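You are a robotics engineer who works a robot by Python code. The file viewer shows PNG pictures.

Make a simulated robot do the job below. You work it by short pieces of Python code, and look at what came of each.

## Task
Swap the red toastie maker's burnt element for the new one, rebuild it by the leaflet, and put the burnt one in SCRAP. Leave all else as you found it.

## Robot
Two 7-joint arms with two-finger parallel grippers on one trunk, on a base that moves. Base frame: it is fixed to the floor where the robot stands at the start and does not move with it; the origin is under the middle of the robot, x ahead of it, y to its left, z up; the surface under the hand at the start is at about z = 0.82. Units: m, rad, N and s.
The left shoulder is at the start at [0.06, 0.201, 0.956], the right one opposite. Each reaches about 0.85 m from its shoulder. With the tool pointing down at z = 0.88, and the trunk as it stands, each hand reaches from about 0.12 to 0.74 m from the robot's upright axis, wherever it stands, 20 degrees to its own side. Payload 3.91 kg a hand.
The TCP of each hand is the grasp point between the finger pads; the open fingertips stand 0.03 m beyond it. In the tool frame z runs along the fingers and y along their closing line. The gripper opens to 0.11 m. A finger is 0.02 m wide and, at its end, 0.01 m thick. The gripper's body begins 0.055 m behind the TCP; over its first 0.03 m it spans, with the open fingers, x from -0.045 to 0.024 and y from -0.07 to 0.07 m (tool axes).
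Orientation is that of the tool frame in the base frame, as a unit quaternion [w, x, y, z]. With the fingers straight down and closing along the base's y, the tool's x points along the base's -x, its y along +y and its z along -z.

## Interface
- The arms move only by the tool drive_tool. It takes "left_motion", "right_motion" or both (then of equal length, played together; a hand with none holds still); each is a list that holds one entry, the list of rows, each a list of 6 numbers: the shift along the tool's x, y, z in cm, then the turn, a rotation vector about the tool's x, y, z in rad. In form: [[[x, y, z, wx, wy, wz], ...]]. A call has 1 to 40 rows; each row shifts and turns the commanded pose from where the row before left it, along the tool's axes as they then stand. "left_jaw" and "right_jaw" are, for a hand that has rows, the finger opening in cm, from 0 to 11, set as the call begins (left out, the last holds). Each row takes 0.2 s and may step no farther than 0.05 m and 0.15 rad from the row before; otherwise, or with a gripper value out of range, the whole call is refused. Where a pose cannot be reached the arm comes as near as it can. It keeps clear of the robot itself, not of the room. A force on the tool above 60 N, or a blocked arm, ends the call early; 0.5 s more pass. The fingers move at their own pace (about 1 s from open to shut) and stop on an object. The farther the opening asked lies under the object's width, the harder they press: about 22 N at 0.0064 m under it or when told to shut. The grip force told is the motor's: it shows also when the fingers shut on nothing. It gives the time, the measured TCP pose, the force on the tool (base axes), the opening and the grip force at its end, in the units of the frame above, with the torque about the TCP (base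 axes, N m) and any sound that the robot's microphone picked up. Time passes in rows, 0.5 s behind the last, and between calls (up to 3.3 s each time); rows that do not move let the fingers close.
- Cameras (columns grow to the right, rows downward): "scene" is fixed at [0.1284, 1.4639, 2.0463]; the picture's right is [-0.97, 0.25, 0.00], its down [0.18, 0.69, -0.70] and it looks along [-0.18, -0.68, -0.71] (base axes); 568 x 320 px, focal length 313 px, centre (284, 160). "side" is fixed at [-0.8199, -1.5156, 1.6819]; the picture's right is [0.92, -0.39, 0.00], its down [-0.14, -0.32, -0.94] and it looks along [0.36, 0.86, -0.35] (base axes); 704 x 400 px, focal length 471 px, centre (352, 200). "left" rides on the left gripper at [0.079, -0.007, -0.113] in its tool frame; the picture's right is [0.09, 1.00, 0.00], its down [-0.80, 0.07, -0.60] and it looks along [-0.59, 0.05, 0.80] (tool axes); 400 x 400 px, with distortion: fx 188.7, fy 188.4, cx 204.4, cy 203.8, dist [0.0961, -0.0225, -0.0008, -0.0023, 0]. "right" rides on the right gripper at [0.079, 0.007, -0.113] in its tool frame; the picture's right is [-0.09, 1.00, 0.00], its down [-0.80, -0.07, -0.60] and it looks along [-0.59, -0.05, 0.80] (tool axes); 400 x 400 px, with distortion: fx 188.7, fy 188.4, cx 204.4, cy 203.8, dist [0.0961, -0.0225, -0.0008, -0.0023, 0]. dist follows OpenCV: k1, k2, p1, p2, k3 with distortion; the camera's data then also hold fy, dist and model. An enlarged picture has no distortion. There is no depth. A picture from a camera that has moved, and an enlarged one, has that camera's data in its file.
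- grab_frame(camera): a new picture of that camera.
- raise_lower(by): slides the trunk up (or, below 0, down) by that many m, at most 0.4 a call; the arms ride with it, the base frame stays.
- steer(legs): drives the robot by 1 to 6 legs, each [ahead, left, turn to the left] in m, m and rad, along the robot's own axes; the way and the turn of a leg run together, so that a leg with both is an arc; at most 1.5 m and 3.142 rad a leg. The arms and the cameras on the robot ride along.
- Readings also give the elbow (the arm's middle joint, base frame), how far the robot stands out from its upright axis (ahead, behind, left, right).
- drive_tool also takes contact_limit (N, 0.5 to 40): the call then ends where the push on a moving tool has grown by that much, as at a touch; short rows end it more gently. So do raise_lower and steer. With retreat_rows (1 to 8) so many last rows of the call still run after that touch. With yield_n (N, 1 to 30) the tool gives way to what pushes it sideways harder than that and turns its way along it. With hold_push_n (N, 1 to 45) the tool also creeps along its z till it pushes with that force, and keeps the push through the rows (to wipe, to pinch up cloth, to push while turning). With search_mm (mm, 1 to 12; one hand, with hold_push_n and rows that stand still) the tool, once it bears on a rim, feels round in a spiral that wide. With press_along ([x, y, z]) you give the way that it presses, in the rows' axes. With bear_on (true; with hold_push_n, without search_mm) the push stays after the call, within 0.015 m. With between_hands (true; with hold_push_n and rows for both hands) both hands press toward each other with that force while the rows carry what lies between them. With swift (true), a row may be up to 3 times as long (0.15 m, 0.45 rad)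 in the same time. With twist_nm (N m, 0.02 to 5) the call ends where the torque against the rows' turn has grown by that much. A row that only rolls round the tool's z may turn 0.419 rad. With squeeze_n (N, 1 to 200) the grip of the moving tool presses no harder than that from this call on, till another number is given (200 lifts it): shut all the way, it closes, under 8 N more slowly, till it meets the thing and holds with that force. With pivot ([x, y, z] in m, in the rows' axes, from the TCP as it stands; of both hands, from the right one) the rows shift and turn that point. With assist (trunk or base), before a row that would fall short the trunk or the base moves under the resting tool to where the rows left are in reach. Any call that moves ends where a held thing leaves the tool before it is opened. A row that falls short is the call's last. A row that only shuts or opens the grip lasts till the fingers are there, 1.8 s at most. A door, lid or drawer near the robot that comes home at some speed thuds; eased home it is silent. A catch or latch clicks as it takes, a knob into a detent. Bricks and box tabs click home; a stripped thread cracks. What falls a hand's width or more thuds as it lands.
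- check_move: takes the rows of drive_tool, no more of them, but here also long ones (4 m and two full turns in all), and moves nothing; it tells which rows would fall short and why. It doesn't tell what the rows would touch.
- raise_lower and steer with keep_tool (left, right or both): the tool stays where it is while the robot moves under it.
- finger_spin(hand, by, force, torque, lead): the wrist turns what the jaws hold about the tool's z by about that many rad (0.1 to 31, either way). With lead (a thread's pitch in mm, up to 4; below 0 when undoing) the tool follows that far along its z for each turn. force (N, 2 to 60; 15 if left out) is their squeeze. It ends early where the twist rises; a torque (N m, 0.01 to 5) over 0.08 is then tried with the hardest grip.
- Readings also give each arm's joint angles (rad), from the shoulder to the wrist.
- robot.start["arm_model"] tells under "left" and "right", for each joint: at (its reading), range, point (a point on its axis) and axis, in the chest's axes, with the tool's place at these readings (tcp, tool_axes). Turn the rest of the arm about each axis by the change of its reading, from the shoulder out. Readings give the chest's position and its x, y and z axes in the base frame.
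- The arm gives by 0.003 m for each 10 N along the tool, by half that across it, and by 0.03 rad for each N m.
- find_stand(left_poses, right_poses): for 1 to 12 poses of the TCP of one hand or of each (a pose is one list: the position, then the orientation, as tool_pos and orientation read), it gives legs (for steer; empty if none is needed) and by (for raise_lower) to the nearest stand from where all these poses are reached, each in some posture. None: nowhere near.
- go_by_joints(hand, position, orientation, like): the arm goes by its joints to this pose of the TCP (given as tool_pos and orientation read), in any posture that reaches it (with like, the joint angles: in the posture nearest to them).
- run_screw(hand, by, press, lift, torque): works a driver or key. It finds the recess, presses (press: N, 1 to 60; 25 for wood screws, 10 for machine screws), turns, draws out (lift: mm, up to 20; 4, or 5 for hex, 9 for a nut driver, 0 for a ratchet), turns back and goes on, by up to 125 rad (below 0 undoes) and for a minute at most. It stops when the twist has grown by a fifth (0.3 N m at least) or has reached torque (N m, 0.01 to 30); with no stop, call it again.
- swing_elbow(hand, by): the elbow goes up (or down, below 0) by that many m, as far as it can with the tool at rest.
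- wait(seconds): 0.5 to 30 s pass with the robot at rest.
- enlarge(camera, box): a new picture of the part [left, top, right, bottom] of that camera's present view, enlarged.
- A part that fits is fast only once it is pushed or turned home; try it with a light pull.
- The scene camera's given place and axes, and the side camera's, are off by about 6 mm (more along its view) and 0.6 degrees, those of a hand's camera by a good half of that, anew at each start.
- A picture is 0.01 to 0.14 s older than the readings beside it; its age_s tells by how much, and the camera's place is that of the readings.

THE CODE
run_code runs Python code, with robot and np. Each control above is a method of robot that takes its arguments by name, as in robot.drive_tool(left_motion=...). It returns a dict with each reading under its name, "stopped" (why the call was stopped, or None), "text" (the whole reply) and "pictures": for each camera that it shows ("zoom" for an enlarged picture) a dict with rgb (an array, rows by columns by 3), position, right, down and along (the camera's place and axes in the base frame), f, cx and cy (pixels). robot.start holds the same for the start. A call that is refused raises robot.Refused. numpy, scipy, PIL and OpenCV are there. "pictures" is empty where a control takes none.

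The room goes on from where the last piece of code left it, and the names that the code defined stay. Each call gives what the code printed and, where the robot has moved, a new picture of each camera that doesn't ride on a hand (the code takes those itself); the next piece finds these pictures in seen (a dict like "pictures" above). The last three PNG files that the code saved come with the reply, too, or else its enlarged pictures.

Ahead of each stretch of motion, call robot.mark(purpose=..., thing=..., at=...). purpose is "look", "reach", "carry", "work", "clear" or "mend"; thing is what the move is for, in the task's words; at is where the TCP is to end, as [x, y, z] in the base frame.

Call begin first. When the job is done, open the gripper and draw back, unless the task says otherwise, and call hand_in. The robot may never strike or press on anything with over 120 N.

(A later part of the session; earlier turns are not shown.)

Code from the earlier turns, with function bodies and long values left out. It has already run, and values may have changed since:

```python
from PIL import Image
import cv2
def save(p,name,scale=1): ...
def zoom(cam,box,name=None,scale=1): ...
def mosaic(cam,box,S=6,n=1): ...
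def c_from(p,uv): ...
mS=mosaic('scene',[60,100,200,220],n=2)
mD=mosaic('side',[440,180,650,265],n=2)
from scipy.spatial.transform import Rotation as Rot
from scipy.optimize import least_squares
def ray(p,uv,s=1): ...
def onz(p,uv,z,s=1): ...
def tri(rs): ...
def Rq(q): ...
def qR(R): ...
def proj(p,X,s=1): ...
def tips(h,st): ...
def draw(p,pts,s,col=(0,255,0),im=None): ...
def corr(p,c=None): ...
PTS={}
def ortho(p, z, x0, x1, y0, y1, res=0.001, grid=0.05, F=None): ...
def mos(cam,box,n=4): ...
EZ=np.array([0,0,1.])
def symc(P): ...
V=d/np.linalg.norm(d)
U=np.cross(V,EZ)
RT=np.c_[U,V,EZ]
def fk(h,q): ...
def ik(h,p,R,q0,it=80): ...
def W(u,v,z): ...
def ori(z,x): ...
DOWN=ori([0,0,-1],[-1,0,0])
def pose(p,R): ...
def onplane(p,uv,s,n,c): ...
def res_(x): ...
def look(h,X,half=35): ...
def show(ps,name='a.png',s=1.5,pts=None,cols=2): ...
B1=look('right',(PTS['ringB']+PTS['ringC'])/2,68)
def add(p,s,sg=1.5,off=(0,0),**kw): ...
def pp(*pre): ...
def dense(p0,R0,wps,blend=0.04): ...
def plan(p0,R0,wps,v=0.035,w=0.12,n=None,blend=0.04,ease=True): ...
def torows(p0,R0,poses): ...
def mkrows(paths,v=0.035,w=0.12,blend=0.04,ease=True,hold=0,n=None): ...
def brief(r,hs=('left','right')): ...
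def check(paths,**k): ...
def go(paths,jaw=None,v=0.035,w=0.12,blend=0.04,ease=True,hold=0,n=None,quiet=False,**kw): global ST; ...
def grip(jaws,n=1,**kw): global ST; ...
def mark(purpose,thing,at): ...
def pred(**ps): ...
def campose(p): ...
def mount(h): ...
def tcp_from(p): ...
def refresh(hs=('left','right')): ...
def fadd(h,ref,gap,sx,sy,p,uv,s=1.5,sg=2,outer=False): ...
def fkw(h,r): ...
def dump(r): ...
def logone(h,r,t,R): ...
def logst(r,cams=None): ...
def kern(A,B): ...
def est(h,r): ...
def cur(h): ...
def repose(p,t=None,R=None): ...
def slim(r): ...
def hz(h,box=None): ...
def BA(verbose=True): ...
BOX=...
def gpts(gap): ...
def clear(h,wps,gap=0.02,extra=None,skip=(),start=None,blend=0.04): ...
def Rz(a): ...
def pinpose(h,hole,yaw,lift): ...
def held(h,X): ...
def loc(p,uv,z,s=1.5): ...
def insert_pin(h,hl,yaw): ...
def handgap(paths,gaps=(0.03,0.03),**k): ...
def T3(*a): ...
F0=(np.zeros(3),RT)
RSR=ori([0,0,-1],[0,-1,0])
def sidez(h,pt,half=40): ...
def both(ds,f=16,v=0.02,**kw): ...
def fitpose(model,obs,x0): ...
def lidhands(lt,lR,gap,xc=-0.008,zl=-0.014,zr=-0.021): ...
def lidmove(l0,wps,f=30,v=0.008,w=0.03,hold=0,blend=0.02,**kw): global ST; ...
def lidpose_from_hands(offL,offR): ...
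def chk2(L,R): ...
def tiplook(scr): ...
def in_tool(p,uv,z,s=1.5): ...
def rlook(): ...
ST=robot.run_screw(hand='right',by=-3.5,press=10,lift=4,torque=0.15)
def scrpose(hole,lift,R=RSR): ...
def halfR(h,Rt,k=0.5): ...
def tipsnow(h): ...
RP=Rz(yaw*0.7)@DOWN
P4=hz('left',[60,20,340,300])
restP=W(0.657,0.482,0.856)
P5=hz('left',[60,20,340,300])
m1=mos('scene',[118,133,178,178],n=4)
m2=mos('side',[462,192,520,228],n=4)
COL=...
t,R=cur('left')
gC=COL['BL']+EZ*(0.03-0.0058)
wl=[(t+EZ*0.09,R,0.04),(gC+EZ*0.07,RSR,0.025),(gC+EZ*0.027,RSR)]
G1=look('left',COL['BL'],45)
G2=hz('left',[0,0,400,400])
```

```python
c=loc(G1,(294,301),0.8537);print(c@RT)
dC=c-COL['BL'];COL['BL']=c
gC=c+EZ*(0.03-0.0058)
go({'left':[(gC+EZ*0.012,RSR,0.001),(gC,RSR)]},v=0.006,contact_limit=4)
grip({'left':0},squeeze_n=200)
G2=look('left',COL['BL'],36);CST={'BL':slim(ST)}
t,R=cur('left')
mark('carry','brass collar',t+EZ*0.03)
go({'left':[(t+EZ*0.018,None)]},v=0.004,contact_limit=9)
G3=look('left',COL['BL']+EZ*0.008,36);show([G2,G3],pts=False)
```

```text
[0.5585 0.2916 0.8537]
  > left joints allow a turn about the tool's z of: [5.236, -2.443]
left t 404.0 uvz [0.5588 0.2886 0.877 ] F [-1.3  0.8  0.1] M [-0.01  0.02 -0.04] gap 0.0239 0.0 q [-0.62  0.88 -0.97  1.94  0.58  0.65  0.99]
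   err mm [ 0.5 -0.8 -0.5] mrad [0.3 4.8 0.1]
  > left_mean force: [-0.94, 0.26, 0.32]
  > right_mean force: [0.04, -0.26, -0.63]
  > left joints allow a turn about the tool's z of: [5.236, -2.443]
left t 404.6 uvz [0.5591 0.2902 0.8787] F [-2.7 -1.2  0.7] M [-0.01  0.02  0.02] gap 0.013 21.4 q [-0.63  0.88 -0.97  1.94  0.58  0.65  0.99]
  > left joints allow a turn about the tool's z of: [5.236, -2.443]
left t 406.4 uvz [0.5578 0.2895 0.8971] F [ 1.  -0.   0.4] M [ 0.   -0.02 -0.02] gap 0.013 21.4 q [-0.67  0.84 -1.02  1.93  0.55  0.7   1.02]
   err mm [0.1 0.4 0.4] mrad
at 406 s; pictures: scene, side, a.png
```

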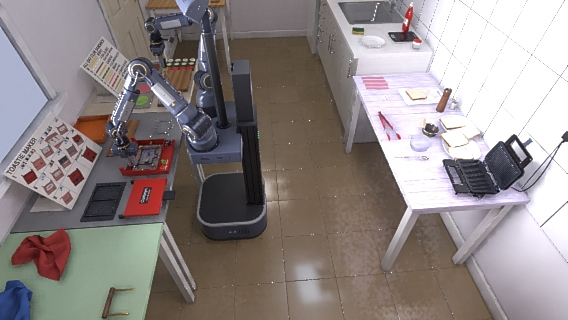

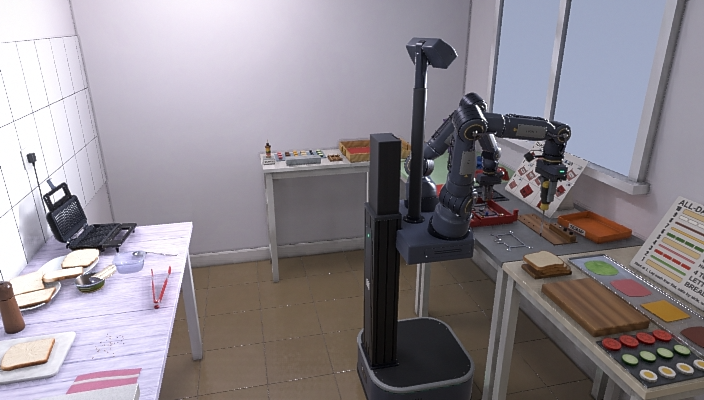

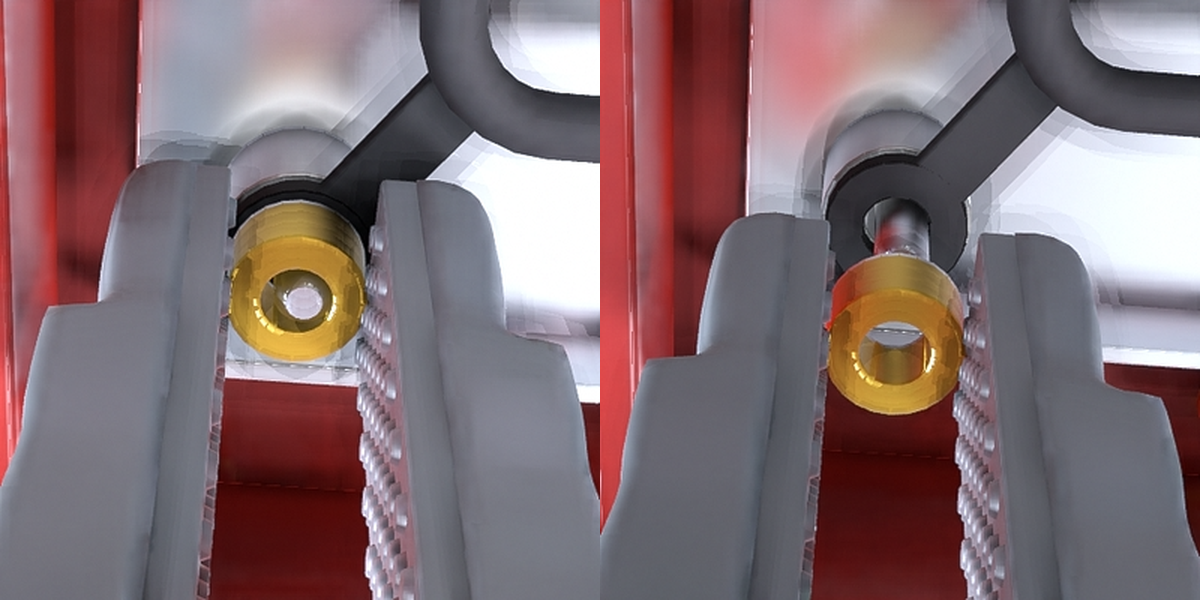

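```python
def findcollar(p,X,z,rad=0.0070,half=0.016):
    c=X@RT;res=0.0001
    im=ortho(p,z,c[0]-half,c[0]+half,c[1]-half,c[1]+half,res=res,grid=0,F=F0)
    hsv=cv2.cvtColor(cv2.GaussianBlur(im,(0,0),2),cv2.COLOR_RGB2HSV)
    m=((hsv[...,0]>=13)&(hsv[...,0]<=34)&(hsv[...,1]>120)&(hsv[...,2]>70)).astype(np.uint8)
    m=cv2.morphologyEx(m,cv2.MORPH_CLOSE,np.ones((9,9),np.uint8))
    cs,_=cv2.findContours(m,cv2.RETR_EXTERNAL,cv2.CHAIN_APPROX_NONE);k=max(cs,key=cv2.contourArea)[:,0,:].astype(float)
    P=np.c_[c[0]+half-k[:,1]*res,c[1]+half-k[:,0]*res]
    d=(X-p['position'])@RT;d=d[:2]/np.linalg.norm(d[:2]);n=np.array([-d[1],d[0]])
    c0=n*((P@n).max()+(P@n).min())/2+d*((P@d).max()-rad)
    sel=(P-c0)@d>-0.001
    s=least_squares(lambda x:(np.linalg.norm(P[sel]-x[:2],axis=1)-x[2])*1e4,np.r_[c0,rad],loss='soft_l1')
    print('collar',s.x.round(4),'vs',c.round(4))
    return W(s.x[0],s.x[1],z),s.x[2]
print(findcollar(G1,COL['BL'],0.8537))
SPOT={'BL':W(0.655,0.305,0.82),'FL':W(0.655,0.270,0.82),'BR':W(0.655,0.235,0.82),'FR':W(0.655,0.200,0.82)}
PARK={}
def park_collar(k):
    t,R=cur('left');s=SPOT[k]+EZ*0.0322
    mark('carry','brass collar',s)
    go({'left':[(np.r_[t[:2],0.95],RSR,0.03),(np.r_[s[:2],0.95],RSR,0.03),(s+EZ*0.008,RSR)]},quiet=True)
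    go({'left':[(s-EZ*0.003,RSR)]},v=0.004,contact_limit=3)
    PARK[k]=slim(ST)
    mark('clear','brass collar',s+EZ*0.05)
    grip({'left':2.4})
def to_collar(k):
    t,R=cur('left');g=COL[k]+EZ*0.0242
    mark('reach','brass collar',g)
    go({'left':[(np.r_[t[:2],0.95],RSR,0.03),(np.r_[g[:2],0.95],RSR,0.025),(g+EZ*0.022,RSR)]})
    p=look('left',COL[k],45);return p
park_collar('BL')
G1=to_collar('FL');c,rad=findcollar(G1,COL['FL'],0.8537);show([G1],pts=np.vstack([[c],tipsnow('left')]))
```

```text
collar [0.5586 0.292  0.0065] vs [0.5585 0.2916 0.8537]
(array([0.6009, 0.1905, 0.8537]), np.float64(0.0065095223279610405))
STOPPED: stopped in row 5 (left hand): the force on the tool changed by as much as was asked; the commanded pose now lies on the row's line, as far along as the tool got
  > left joints allow a turn about the tool's z of: [5.061, -2.269]
  > stopped in row 5 (left hand): the force on the tool changed by as much as was asked; the commanded pose now lies on the row's line, as far along as the tool got
left t 410.1 uvz [0.6556 0.305  0.8532] F [0.1 0.3 1.1] M [0.   0.   0.04] gap 0.013 22.0 q [-0.44  1.07 -0.92  1.54  0.6   0.82  1.04]
   err mm [ 0.1 -0.3  3.2] mrad [ 1.4  1.8 -0.4]
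  > left_mean force: [0.15, 0.26, 0.38]
  > right_mean force: [-0.05, 0.26, -0.88]
  > left joints allow a turn about the tool's z of: [5.061, -2.269]
left t 410.8 uvz [0.6552 0.3073 0.8529] F [-0.3  0.4 -0.5] M [ 0.05 -0.03  0.01] gap 0.0238 0.0 q [-0.44  1.06 -0.92  1.55  0.6   0.8   1.04]
  > left joints allow a turn about the tool's z of: [5.236, -2.618]
left t 413.6 uvz [0.4609 0.2909 0.9005] F [ 0.3 -0.5  0. ] M [ 0.06 -0.01 -0.01] gap 0.0238 0.0 q [-0.8   0.65 -1.1   2.27  0.48  0.52  0.98]
   err mm [-0.6 -0.9  0.3] mrad [-6.7  3.1 -1.5]
collar [0.4616 0.2889 0.0067] vs [0.4618 0.2905 0.8537]
at 414 s; pictures: scene, side, a.png
```

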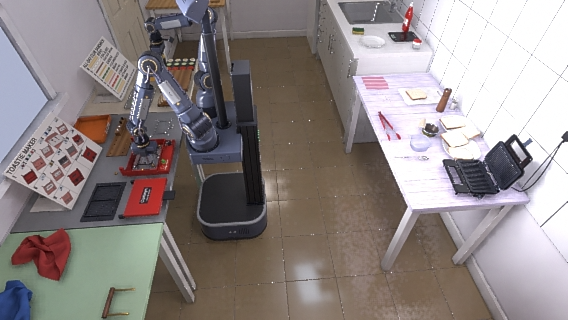

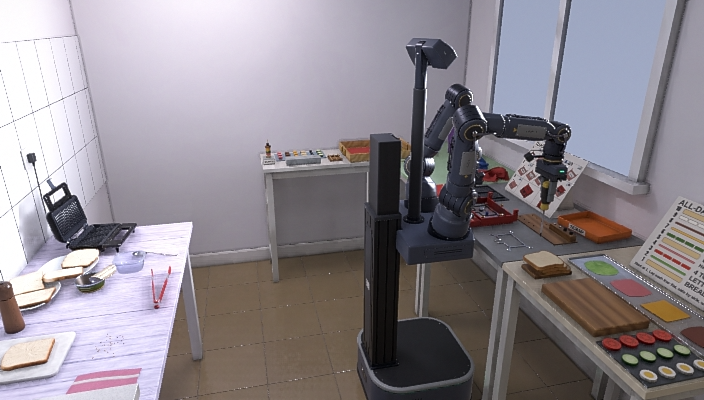

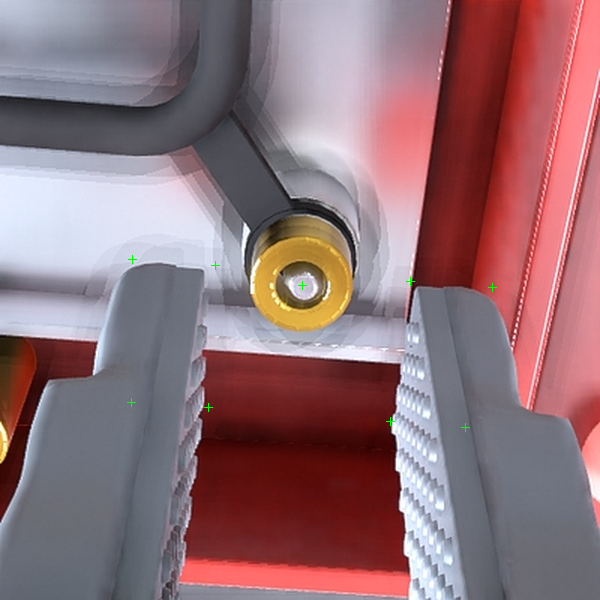

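```python
def pull_collar(k,c):
    COL[k]=c;g=c+EZ*0.0242;Rh=halfR('left',RSR)
    go({'left':[(g+EZ*0.012,Rh,0.001),(g,Rh)]},v=0.006,contact_limit=4)
    assert not ST['stopped']
    grip({'left':0});CST[k]=slim(ST)
    assert 0.0115<ST['left_finger_gap']<0.0142
    t,R=cur('left');mark('carry','brass collar',t+EZ*0.03)
    go({'left':[(t+EZ*0.016,None)]},v=0.005,contact_limit=9)
    assert not ST['stopped'] and ST['left_finger_gap']>0.0115
    return look('left',COL[k]+EZ*0.008,40)
G3=pull_collar('FL',c);POSTPIC={'FL':G3}
park_collar('FL')
G1=to_collar('BR');c,rad=findcollar(G1,COL['BR'],0.8537);show([G3,G1],pts=np.vstack([[c],tipsnow('left')]))
```

```text
> left joints allow a turn about the tool's z of: [5.411, -2.618]
left t 415.3 uvz [0.4612 0.2902 0.8785] F [-0.7  0.1  0.8] M [-0.01  0.01 -0.01] gap 0.0238 0.0 q [-0.71  0.7  -1.    2.28  0.53  0.44  0.94]
   err mm [-0.4  0.3  0.7] mrad [ 6.3  1.8 -1.3]
  > left_mean force: [-0.25, -0.5, 0.55]
  > right_mean force: [-0.14, 0.38, -0.42]
  > left joints allow a turn about the tool's z of: [5.411, -2.618]
left t 416.1 uvz [0.4624 0.2889 0.8792] F [-0.7 -1.4  1.9] M [-0.03  0.    0.  ] gap 0.0129 22.0 q [-0.71  0.7  -1.    2.27  0.53  0.44  0.94]
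  > left joints allow a turn about the tool's z of: [5.236, -2.618]
left t 417.6 uvz [0.4633 0.2895 0.8924] F [-0.   0.6 -0.3] M [-0.02  0.01  0.  ] gap 0.0129 22.3 q [-0.78  0.67 -1.07  2.27  0.5   0.49  0.98]
   err mm [ 0.4  0.2 -1.6] mrad 
STOPPED: stopped in row 5 (left hand): the force on the tool changed by as much as was asked; the commanded pose now lies on the row's line, as far along as the tool got
  > left joints allow a turn about the tool's z of: [5.236, -2.269]
  > stopped in row 5 (left hand): the force on the tool changed by as much as was asked; the commanded pose now lies on the row's line, as far along as the tool got
left t 421.7 uvz [0.6543 0.2717 0.8535] F [ 0.6  0.7 -1. ] M [-0.01 -0.04 -0.04] gap 0.0129 22.4 q [-0.51  1.08 -0.91  1.56  0.6   0.81  1.11]
   err mm [-0.1  1.1  5.1] mrad [ 0.   1.5 -0.4]
  > left_mean force: [0.02, 0.13, 0.35]
  > right_mean force: [0.15, -0.09, -1.0]
  > left joints allow a turn about the tool's z of: [5.236, -2.269]
left t 422.2 uvz [0.6535 0.2714 0.8525] F [ 0.4 -0.1  0. ] M [-0.01 -0.01  0.  ] gap 0.024 0.2 q [-0.52  1.08 -0.91  1.56  0.6   0.81  1.11]
  > left joints allow a turn about the tool's z of: [5.76, -2.094]
left t 424.8 uvz [0.5563 0.141  0.9007] F [ 0.7 -0.4 -0.2] M [ 0.01 -0.02 -0.01] gap 0.024 0.0 q [-0.99  0.98 -0.95  1.88  0.61  0.76  1.37]
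   err mm [-0.7 -1.2  1.2] mrad [-0.3  2.3 -1.9]
collar [0.5598 0.1401 0.0068] vs [0.5582 0.141  0.8537]
at 425 s; pictures: scene, side, a.png
```

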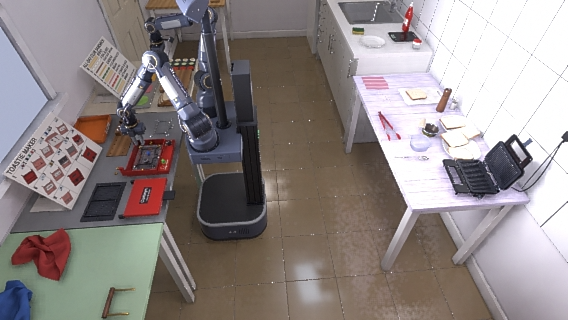

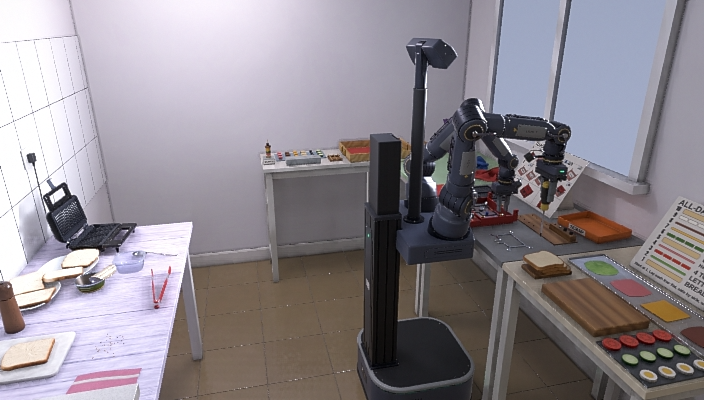

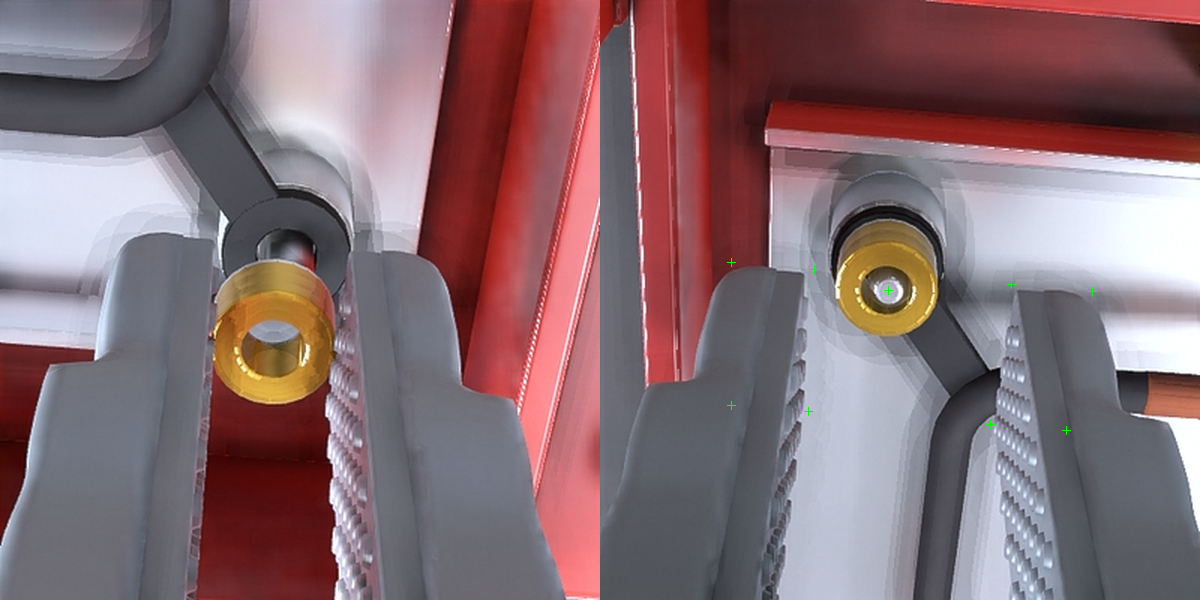

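```python
G3=pull_collar('BR',c);POSTPIC['BR']=G3
park_collar('BR')
G1=to_collar('FR');c,rad=findcollar(G1,COL['FR'],0.8537);show([G3,G1],pts=np.vstack([[c],tipsnow('left')]))
```

```text
> left joints allow a turn about the tool's z of: [5.76, -2.094]
left t 426.6 uvz [0.5582 0.1416 0.8774] F [-0.2  0.6  0.5] M [ 0.03 -0.04  0.02] gap 0.024 0.0 q [-0.94  1.02 -0.9   1.88  0.64  0.71  1.34]
   err mm [-0.7  1.4 -0.9] mrad [-0.3  3.   1.7]
  > left_mean force: [0.09, -0.08, 0.13]
  > right_mean force: [-0.02, -0.29, -0.4]
  > left joints allow a turn about the tool's z of: [5.76, -2.094]
left t 427.3 uvz [0.5581 0.142  0.8777] F [ 0.  -0.2  0.3] M [-0.02  0.03 -0.04] gap 0.0132 21.7 q [-0.93  1.02 -0.89  1.88  0.65  0.71  1.33]
  > left joints allow a turn about the tool's z of: [5.76, -2.094]
left t 428.9 uvz [0.5589 0.1416 0.8934] F [-1.9  1.1 -0.1] M [-0.    0.01  0.02] gap 0.0132 21.8 q [-0.96  0.99 -0.93  1.88  0.62  0.75  1.36]
   err mm [-0.1 -0.6  0.1] mrad 
STOPPED: stopped in row 5 (left hand): the force on the tool changed by as much as was asked; the commanded pose now lies on the row's line, as far along as the tool got
  > left joints allow a turn about the tool's z of: [5.236, -2.094]
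  > stopped in row 5 (left hand): the force on the tool changed by as much as was asked; the commanded pose now lies on the row's line, as far along as the tool got
left t 433.0 uvz [0.6556 0.2368 0.8519] F [-0.2 -0.8  0.8] M [-0.01 -0.05 -0.01] gap 0.0132 22.4 q [-0.58  1.11 -0.89  1.56  0.6   0.8   1.18]
   err mm [0.5 1.3 2.7] mrad [ 1.6 -1.9 -0.9]
  > left_mean force: [-0.26, 0.17, 0.29]
  > right_mean force: [-0.23, -0.31, -0.72]
  > left joints allow a turn about the tool's z of: [5.236, -2.094]
left t 433.9 uvz [0.6556 0.2366 0.8517] F [ 0.1 -0.1 -0.4] M [ 0.02 -0.01 -0.01] gap 0.024 0.0 q [-0.58  1.11 -0.89  1.56  0.6   0.8   1.18]
  > left joints allow a turn about the tool's z of: [5.934, -2.094]
left t 436.7 uvz [0.4616 0.138  0.9016] F [-0.7 -0.3  0.1] M [-0.02  0.01 -0.01] gap 0.024 0.0 q [-1.18  0.86 -0.95  2.2   0.63  0.6   1.4 ]
   err mm [-0.7 -2.   1.5] mrad [ 2.5 -2.2 -0. ]
collar [0.4632 0.1411 0.0064] vs [0.4621 0.1407 0.8537]
at 437 s; pictures: scene, side, a.png
```

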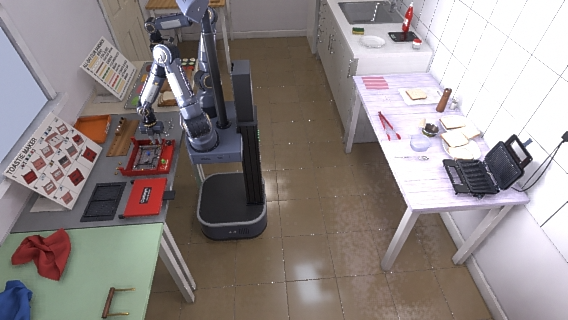

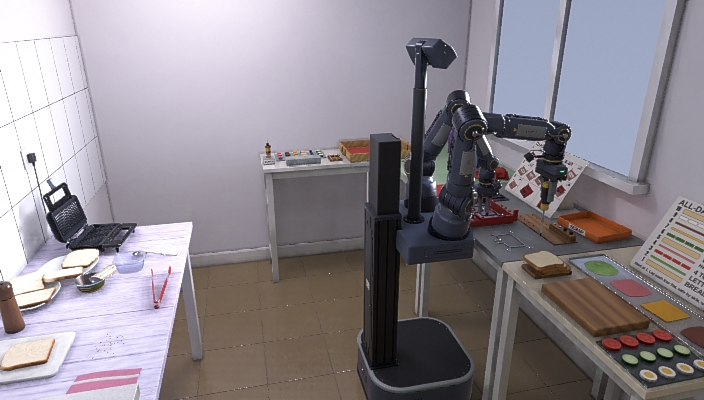

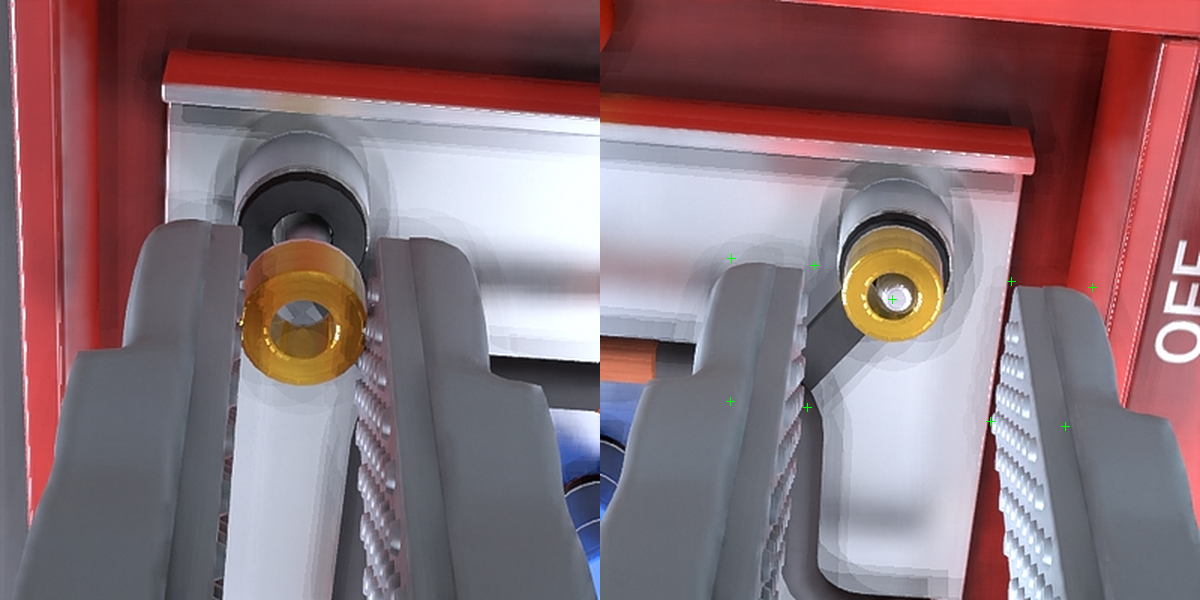

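```python
G3=pull_collar('FR',c);POSTPIC['FR']=G3
park_collar('FR')
m1=mos('scene',[72,108,118,150],n=2)
Image.fromarray(np.hstack([ortho(m1,z,0.76,1.03,-0.2,0.12,res=0.0005,F=F0) for z in(0.823,0.853)])).save('a.png')
Image.fromarray(ortho(B1,0.824,0.41,0.56,-0.15,0.035,res=0.0002,grid=0.02,F=F0)).save('b.png')
m2=mos('scene',[108,135,178,178],n=2);save(m2,'c.png',2.8)
```

```text
> left joints allow a turn about the tool's z of: [5.934, -2.094]
left t 438.5 uvz [0.4626 0.1421 0.8766] F [ 0.7 -0.3 -0.5] M [0.01 0.01 0.  ] gap 0.024 0.0 q [-1.09  0.9  -0.86  2.21  0.68  0.51  1.35]
   err mm [-0.4  0.7 -1.2] mrad [ 0.6 -0.5  2.2]
  > left_mean force: [-0.39, 0.31, -0.03]
  > right_mean force: [-0.04, -0.2, -0.98]
  > left joints allow a turn about the tool's z of: [5.934, -2.094]
left t 439.2 uvz [0.4625 0.1418 0.8769] F [-1.1  0.6 -0.3] M [-0.    0.01  0.01] gap 0.0129 22.6 q [-1.08  0.89 -0.86  2.21  0.69  0.51  1.34]
  > left joints allow a turn about the tool's z of: [5.934, -2.094]
left t 440.8 uvz [0.4628 0.1408 0.8914] F [-0.5 -0.3 -0.6] M [-0.01  0.01 -0.01] gap 0.0129 22.4 q [-1.13  0.86 -0.91  2.2   0.65  0.56  1.37]
   err mm [ 1.2 -0.7  0.6] mrad 
STOPPED: stopped in row 6 (left hand): the force on the tool changed by as much as was asked; the commanded pose now lies on the row's line, as far along as the tool got
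  > left joints allow a turn about the tool's z of: [5.411, -2.094]
  > stopped in row 6 (left hand): the force on the tool changed by as much as was asked; the commanded pose now lies on the row's line, as far along as the tool got
left t 445.3 uvz [0.6545 0.201  0.8503] F [ 0.3 -1.1 -0.4] M [0.03 0.02 0.01] gap 0.0129 21.6 q [-0.64  1.14 -0.87  1.54  0.59  0.82  1.28]
   err mm [0.5 0.4 1.5] mrad [6.1 2.8 1.2]
  > left_mean force: [-0.14, 0.34, 0.7]
  > right_mean force: [0.0, -0.14, -0.92]
  > left joints allow a turn about the tool's z of: [5.411, -2.094]
left t 446.7 uvz [0.6543 0.2004 0.8501] F [ 0.8 -0.3 -1.1] M [-0.03  0.    0.  ] gap 0.0244 0.0 q [-0.64  1.14 -0.87  1.54  0.59  0.82  1.28]
at 447 s; pictures: scene, side, a.png, b.png, c.png
```

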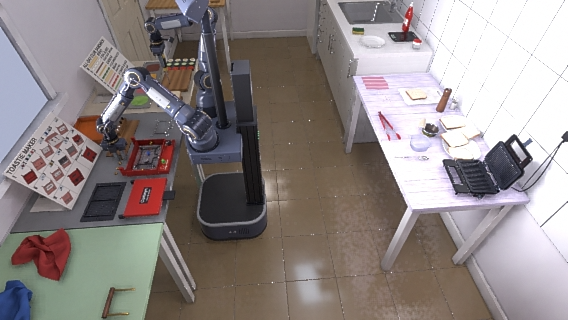

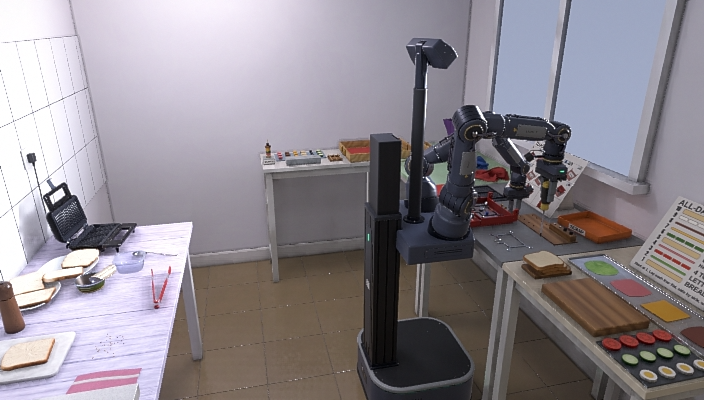

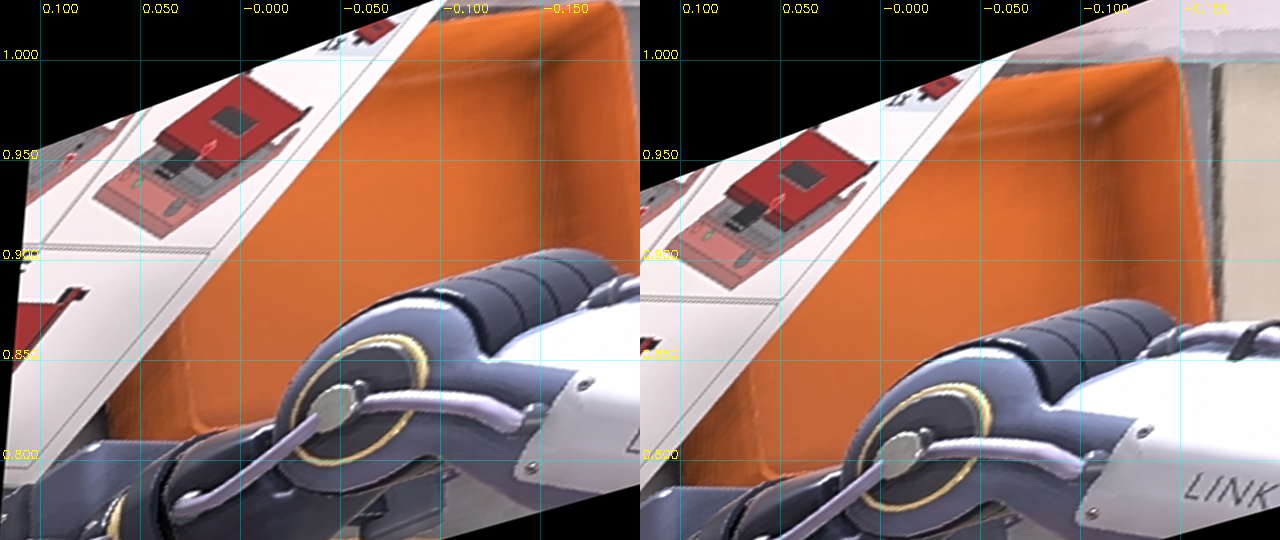

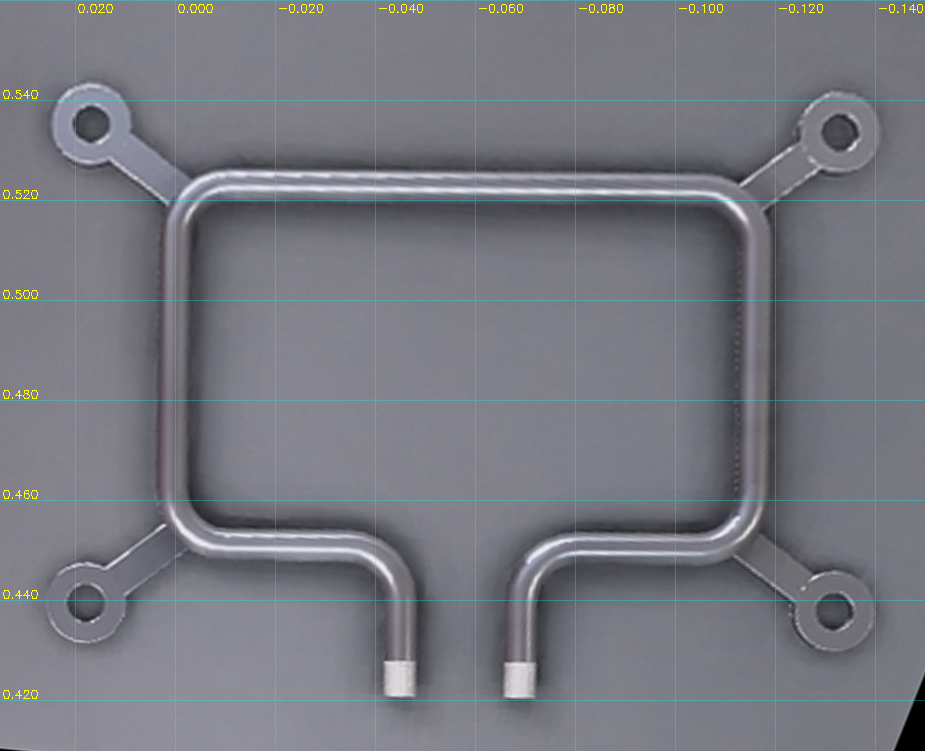

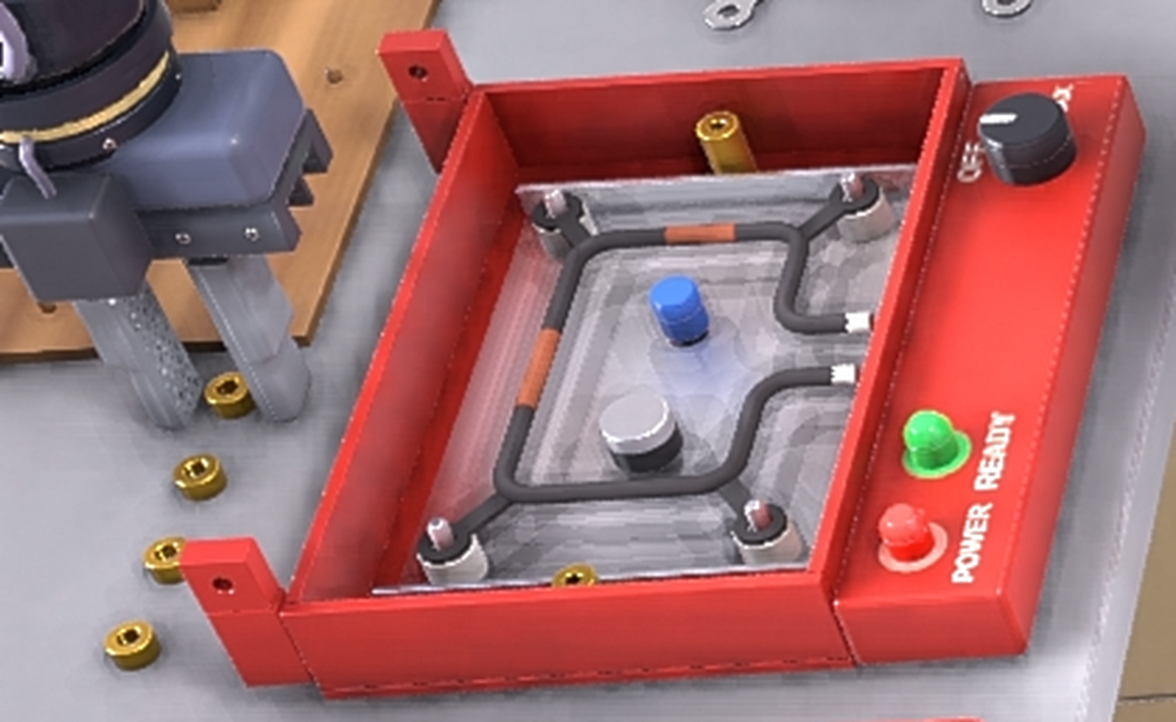

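```python
def Rv(a): return Rot.from_rotvec(V*np.radians(a)).as_matrix()
def pitched(a): return Rv(-a)@DOWN     # fingers lean forward by a degrees
print((pitched(15)[:,2]@RT))
EC=W(0.5102,0.2157,0.8475)
lead=EC-0.0545*U
RE=pitched(15);gE=lead-0.0235*RE[:,2]
Rt=Rz(7.5)@pitched(27);leadT=W(0.838,-0.043,0.830);gT=leadT-0.0235*Rt[:,2]
t,R=cur('left')
wl=[(np.r_[t[:2],0.95],RSR,0.03),(gE+EZ*0.075,RE,0.025),(gE+EZ*0.03,RE)]
full=wl+[(gE,RE),(gE+EZ*0.09,RE),(gT+EZ*0.09-U*0.01,Rt),(gT,Rt)]
print(robot.check_move(left_motion=[torows(t,R,[w[:2] for w in full])])['text'])
def qof(h,p,R):
    cp=np.array(ST['chest position']);CA=np.array(ST['chest axes']).T
    return ik(h,CA.T@(p-cp),CA.T@R,ST[h+'_joint angles'])
print(qof('left',gE,RE),qof('left',gT,Rt))
print(T3((mS,(410,372),1.6),(mD,(853,260),1.2)),PTS['tray1']@RT,PTS['tray2']@RT,onplane(mD,(1070,225),1.2,EZ,0.853)@RT)
Image.fromarray(ortho(mD,0.853,0.76,1.03,-0.2,0.12,res=0.0004,F=F0)).save('a.png')
```

```text
[ 0.2588 -0.     -0.9659]
every row is in reach
(array([-0.7523,  0.6575, -0.6695,  2.4888,  0.0208, -0.0836,  0.1659]), np.float64(1.8261307507569386e-05)) (array([-0.6416,  1.6223, -0.7516,  0.5209,  0.1892,  0.8695,  0.6699]), np.float64(4.572772069818732e-06))
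(array([0.7894, 0.0585, 0.8547]), [np.float64(1.3), np.float64(1.3)]) [ 0.8202 -0.1678  0.8531] [ 0.9976 -0.1422  0.8562] [0.965 0.082 0.853]
at 447 s; pictures: scene, side, a.png
```

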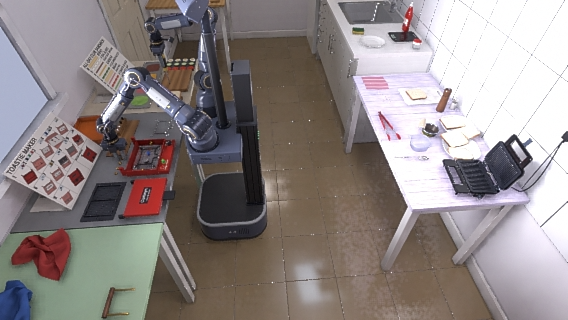

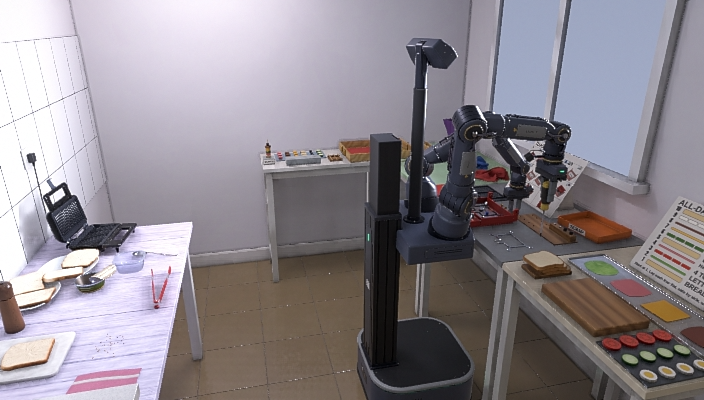

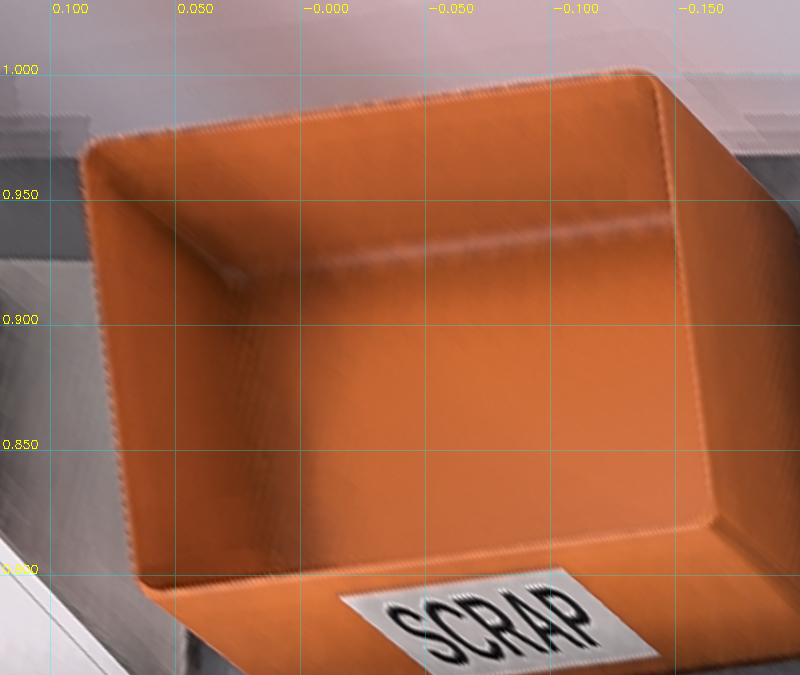

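```python
mark('reach','burnt element',gE)
go({'left':[(t+EZ*0.03,RSR)]},quiet=True,ease=False,n=2)
go({'left':wl},jaw=4.2)
L1=hz('left',[40,20,360,340]);L2=look('left',lead,50)
ring=lambda c:np.array([c+U*a+V*b-EZ*0.002 for a in(-0.048,0.048) for b in(-0.075,0.075)])
leads=lambda c:np.array([c+U*a+V*b for a in(-0.066,-0.045) for b in(-0.012,0.012)])
show([L1,L2],pts=np.vstack([ring(EC),leads(EC),tipsnow('left')]))
```

```text
> left joints allow a turn about the tool's z of: [4.538, -4.189]
left t 451.6 uvz [0.4497 0.2174 0.9001] F [-0.   0.6  0.2] M [ 0.02 -0.03 -0.02] gap 0.0417 0.1 q [-0.92  0.54 -0.8   2.49 -0.16  0.07  0.34]
   err mm [0.8 0.1 0.5] mrad [-2.3 -0.2 -0.2]
at 452 s; pictures: scene, side, a.png
```

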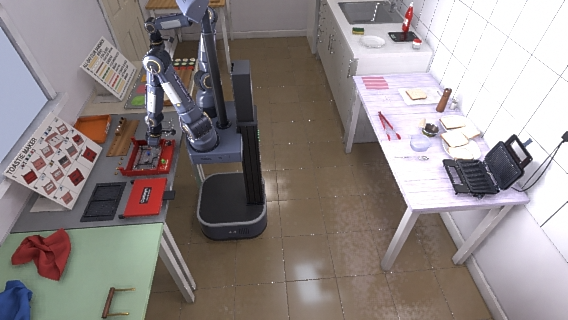

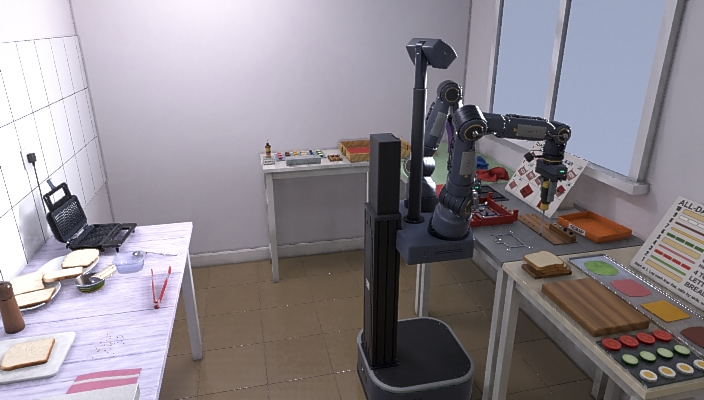

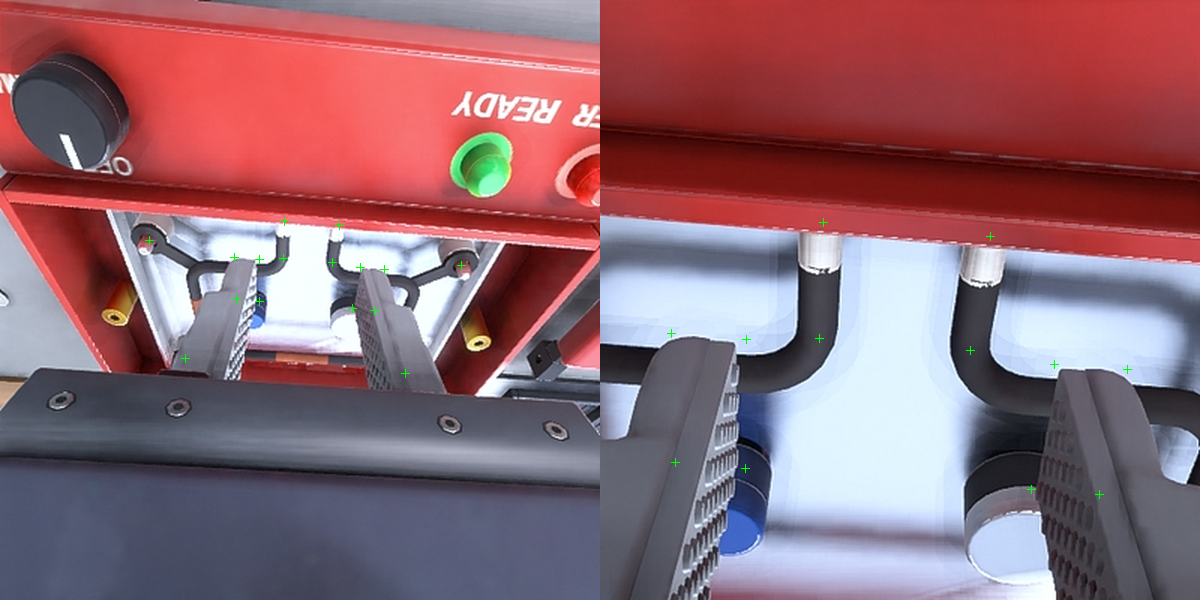

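```python
gE2=gE-V*0.0007
go({'left':[(gE2+EZ*0.015,RE,0.001),(gE2,RE)]},v=0.007,contact_limit=4)
assert not ST['stopped']
grip({'left':0});ELST=slim(ST);L3=hz('left',[40,60,360,380])
t,R=cur('left');mark('carry','burnt element',gT)
go({'left':[(t+EZ*0.03,None)]},v=0.004,contact_limit=7,hold=2)
L4=hz('left',[40,60,360,380]);show([L3,L4],pts=False)
m2=mos('side',[462,185,520,228],n=2);save(m2,'b.png',3)
```

```text
> left joints allow a turn about the tool's z of: [4.712, -4.189]
left t 453.6 uvz [0.4485 0.2148 0.87  ] F [-0.1  0.2  0. ] M [-0.01 -0.   -0.02] gap 0.0417 0.0 q [-0.78  0.66 -0.69  2.49 -0.15 -0.08  0.35]
   err mm [0.3 0.9 0.6] mrad [-4.   0.6  0.5]
  > left_mean force: [-0.72, 0.66, 0.46]
  > right_mean force: [0.19, 0.14, -0.79]
  > left joints allow a turn about the tool's z of: [4.712, -4.189]
left t 454.5 uvz [0.4483 0.215  0.8707] F [-2.8  0.3  0.5] M [-0.09  0.09 -0.02] gap 0.031 22.1 q [-0.78  0.66 -0.69  2.49 -0.15 -0.08  0.35]
  > left_mean force: [0.24, -0.01, -0.71]
  > right_mean force: [0.01, 0.17, -0.82]
  > left joints allow a turn about the tool's z of: [4.538, -4.189]
left t 457.1 uvz [0.4486 0.2141 0.8993] F [ 0.9 -0.3 -0.8] M [-0.01  0.06  0.02] gap 0.0309 21.8 q [-0.93  0.55 -0.8   2.49 -0.15  0.06  0.34]
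   err mm [-0.4 -0.2 -0.3] mrad
at 457 s; pictures: scene, side, a.png, b.png
```

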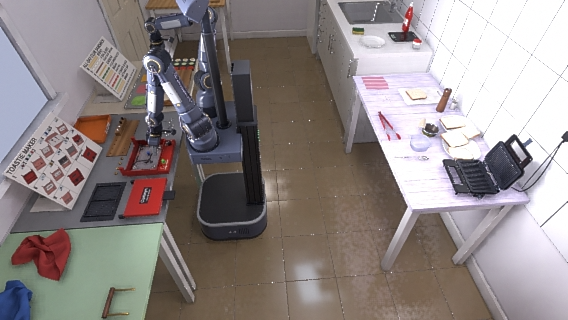

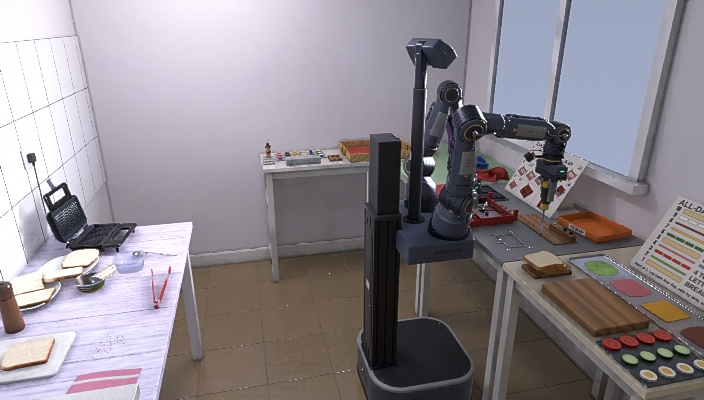

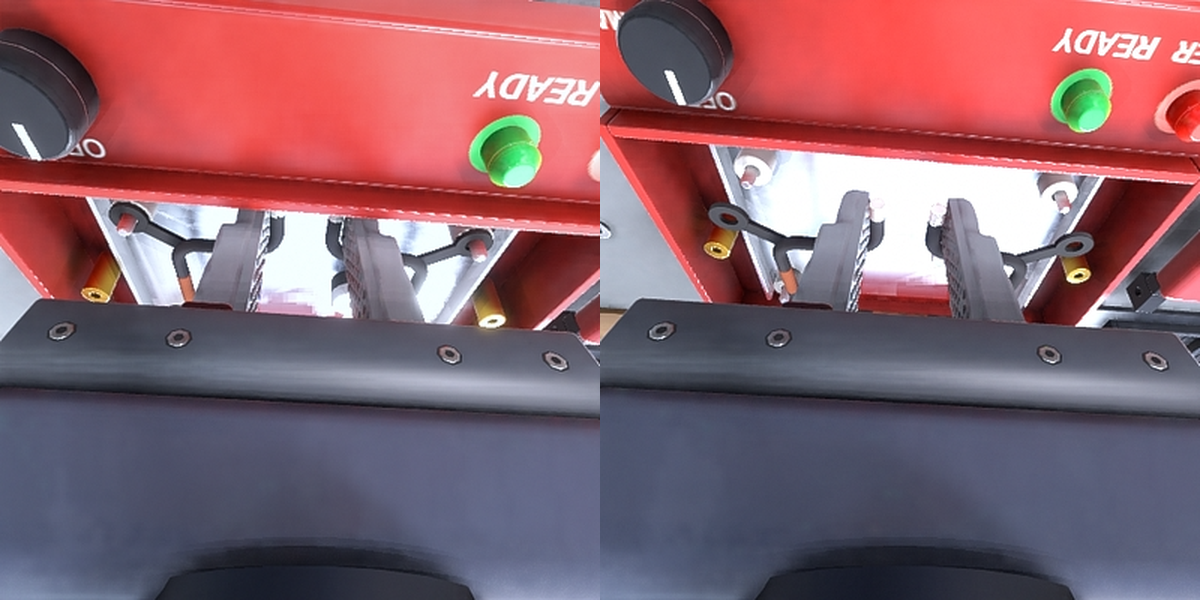

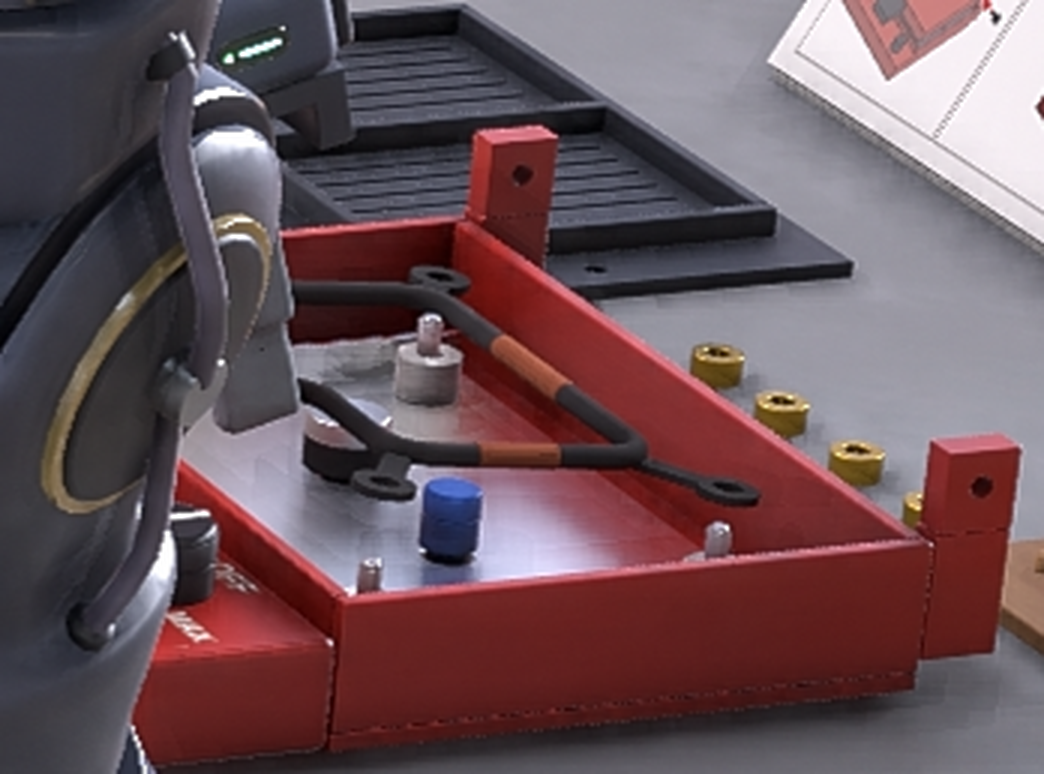

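```python
t0,R0=est('left',ELST)
epts=np.array([(EC-V*0.0007+U*a+V*b-EZ*(0.004+0.12*(a+0.055))-t0)@R0 for a,b in[(-0.066,0.015),(-0.066,-0.015),(-0.056,0.083),(-0.056,-0.083),(0.056,0.083),(0.056,-0.083),(0.04,0),(0,0.06),(0,-0.06)]])
t,R=cur('left')
leadT=W(0.839,-0.044,0.832);gT=leadT-0.0235*Rt[:,2]
wl=[(t+EZ*0.07,RE,0.03),(W(0.66,-0.02,0.975),Rz(4)@pitched(21),0.10),(gT+EZ*0.085,Rt,0.04),(gT+EZ*0.012,Rt)]
BOX.pop('tray');clear('left',wl,0.031,epts);handgap({'left':wl},(0.031,0.03));check({'left':wl+[(gT-EZ*0.005,Rt)]})
print(((gT+epts@Rt.T)@RT))
```

```text
left clear mm {('fing', 'table'): 13, ('held', 'table'): 18, ('fing', 'tub'): 4, ('held', 'tub'): -3, ('any', 'leaf'): -103}
hand gap mm [389, 386, 376, 350, 325, 301, 275, 249, 225, 203, 187, 178, 177, 185, 199, 217, 236, 251, 260, 264]
{'left': 20}
every row is in reach
[[ 0.8267 -0.031   0.827 ]
 [ 0.8306 -0.0607  0.8269]
 [ 0.8278  0.0378  0.828 ]
 [ 0.8494 -0.1268  0.8277]
 [ 0.9391  0.0524  0.8385]
 [ 0.9608 -0.1122  0.8381]
 [ 0.934  -0.032   0.8368]
 [ 0.8865  0.0223  0.8332]
 [ 0.9021 -0.0967  0.8329]]
at 457 s; pictures: scene, side
```

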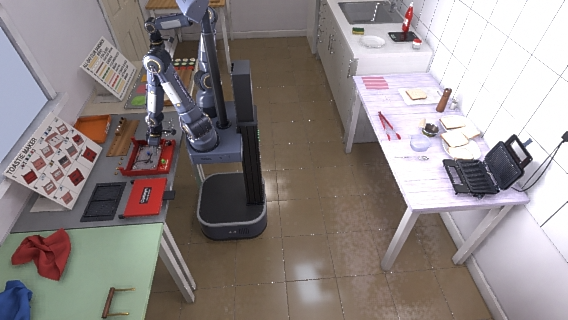

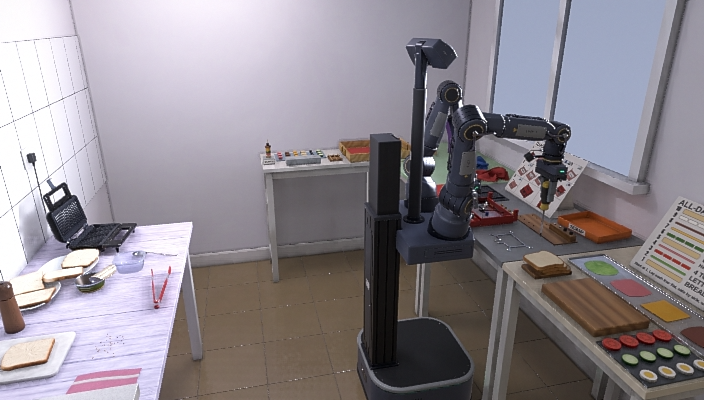

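```python
go({'left':wl},v=0.03)
m2=mos('side',[545,195,640,250],n=2);save(m2,'b.png',2.2)
L4=hz('left',[40,60,360,380]);show([L4],pts=False)
```

```text
> left joints allow a turn about the tool's z of: [3.84, -2.443]
left t 462.7 uvz [ 0.8293 -0.0453  0.8661] F [ 0.6 -0.4 -0.9] M [0.01 0.07 0.04] gap 0.0309 21.8 q [-0.65  1.58 -0.69  0.54  0.11  0.88  0.69]
   err mm [1.1 0.1 1.7] mrad [-4.  -3.6  2.8]
at 463 s; pictures: scene, side, b.png, a.png
```

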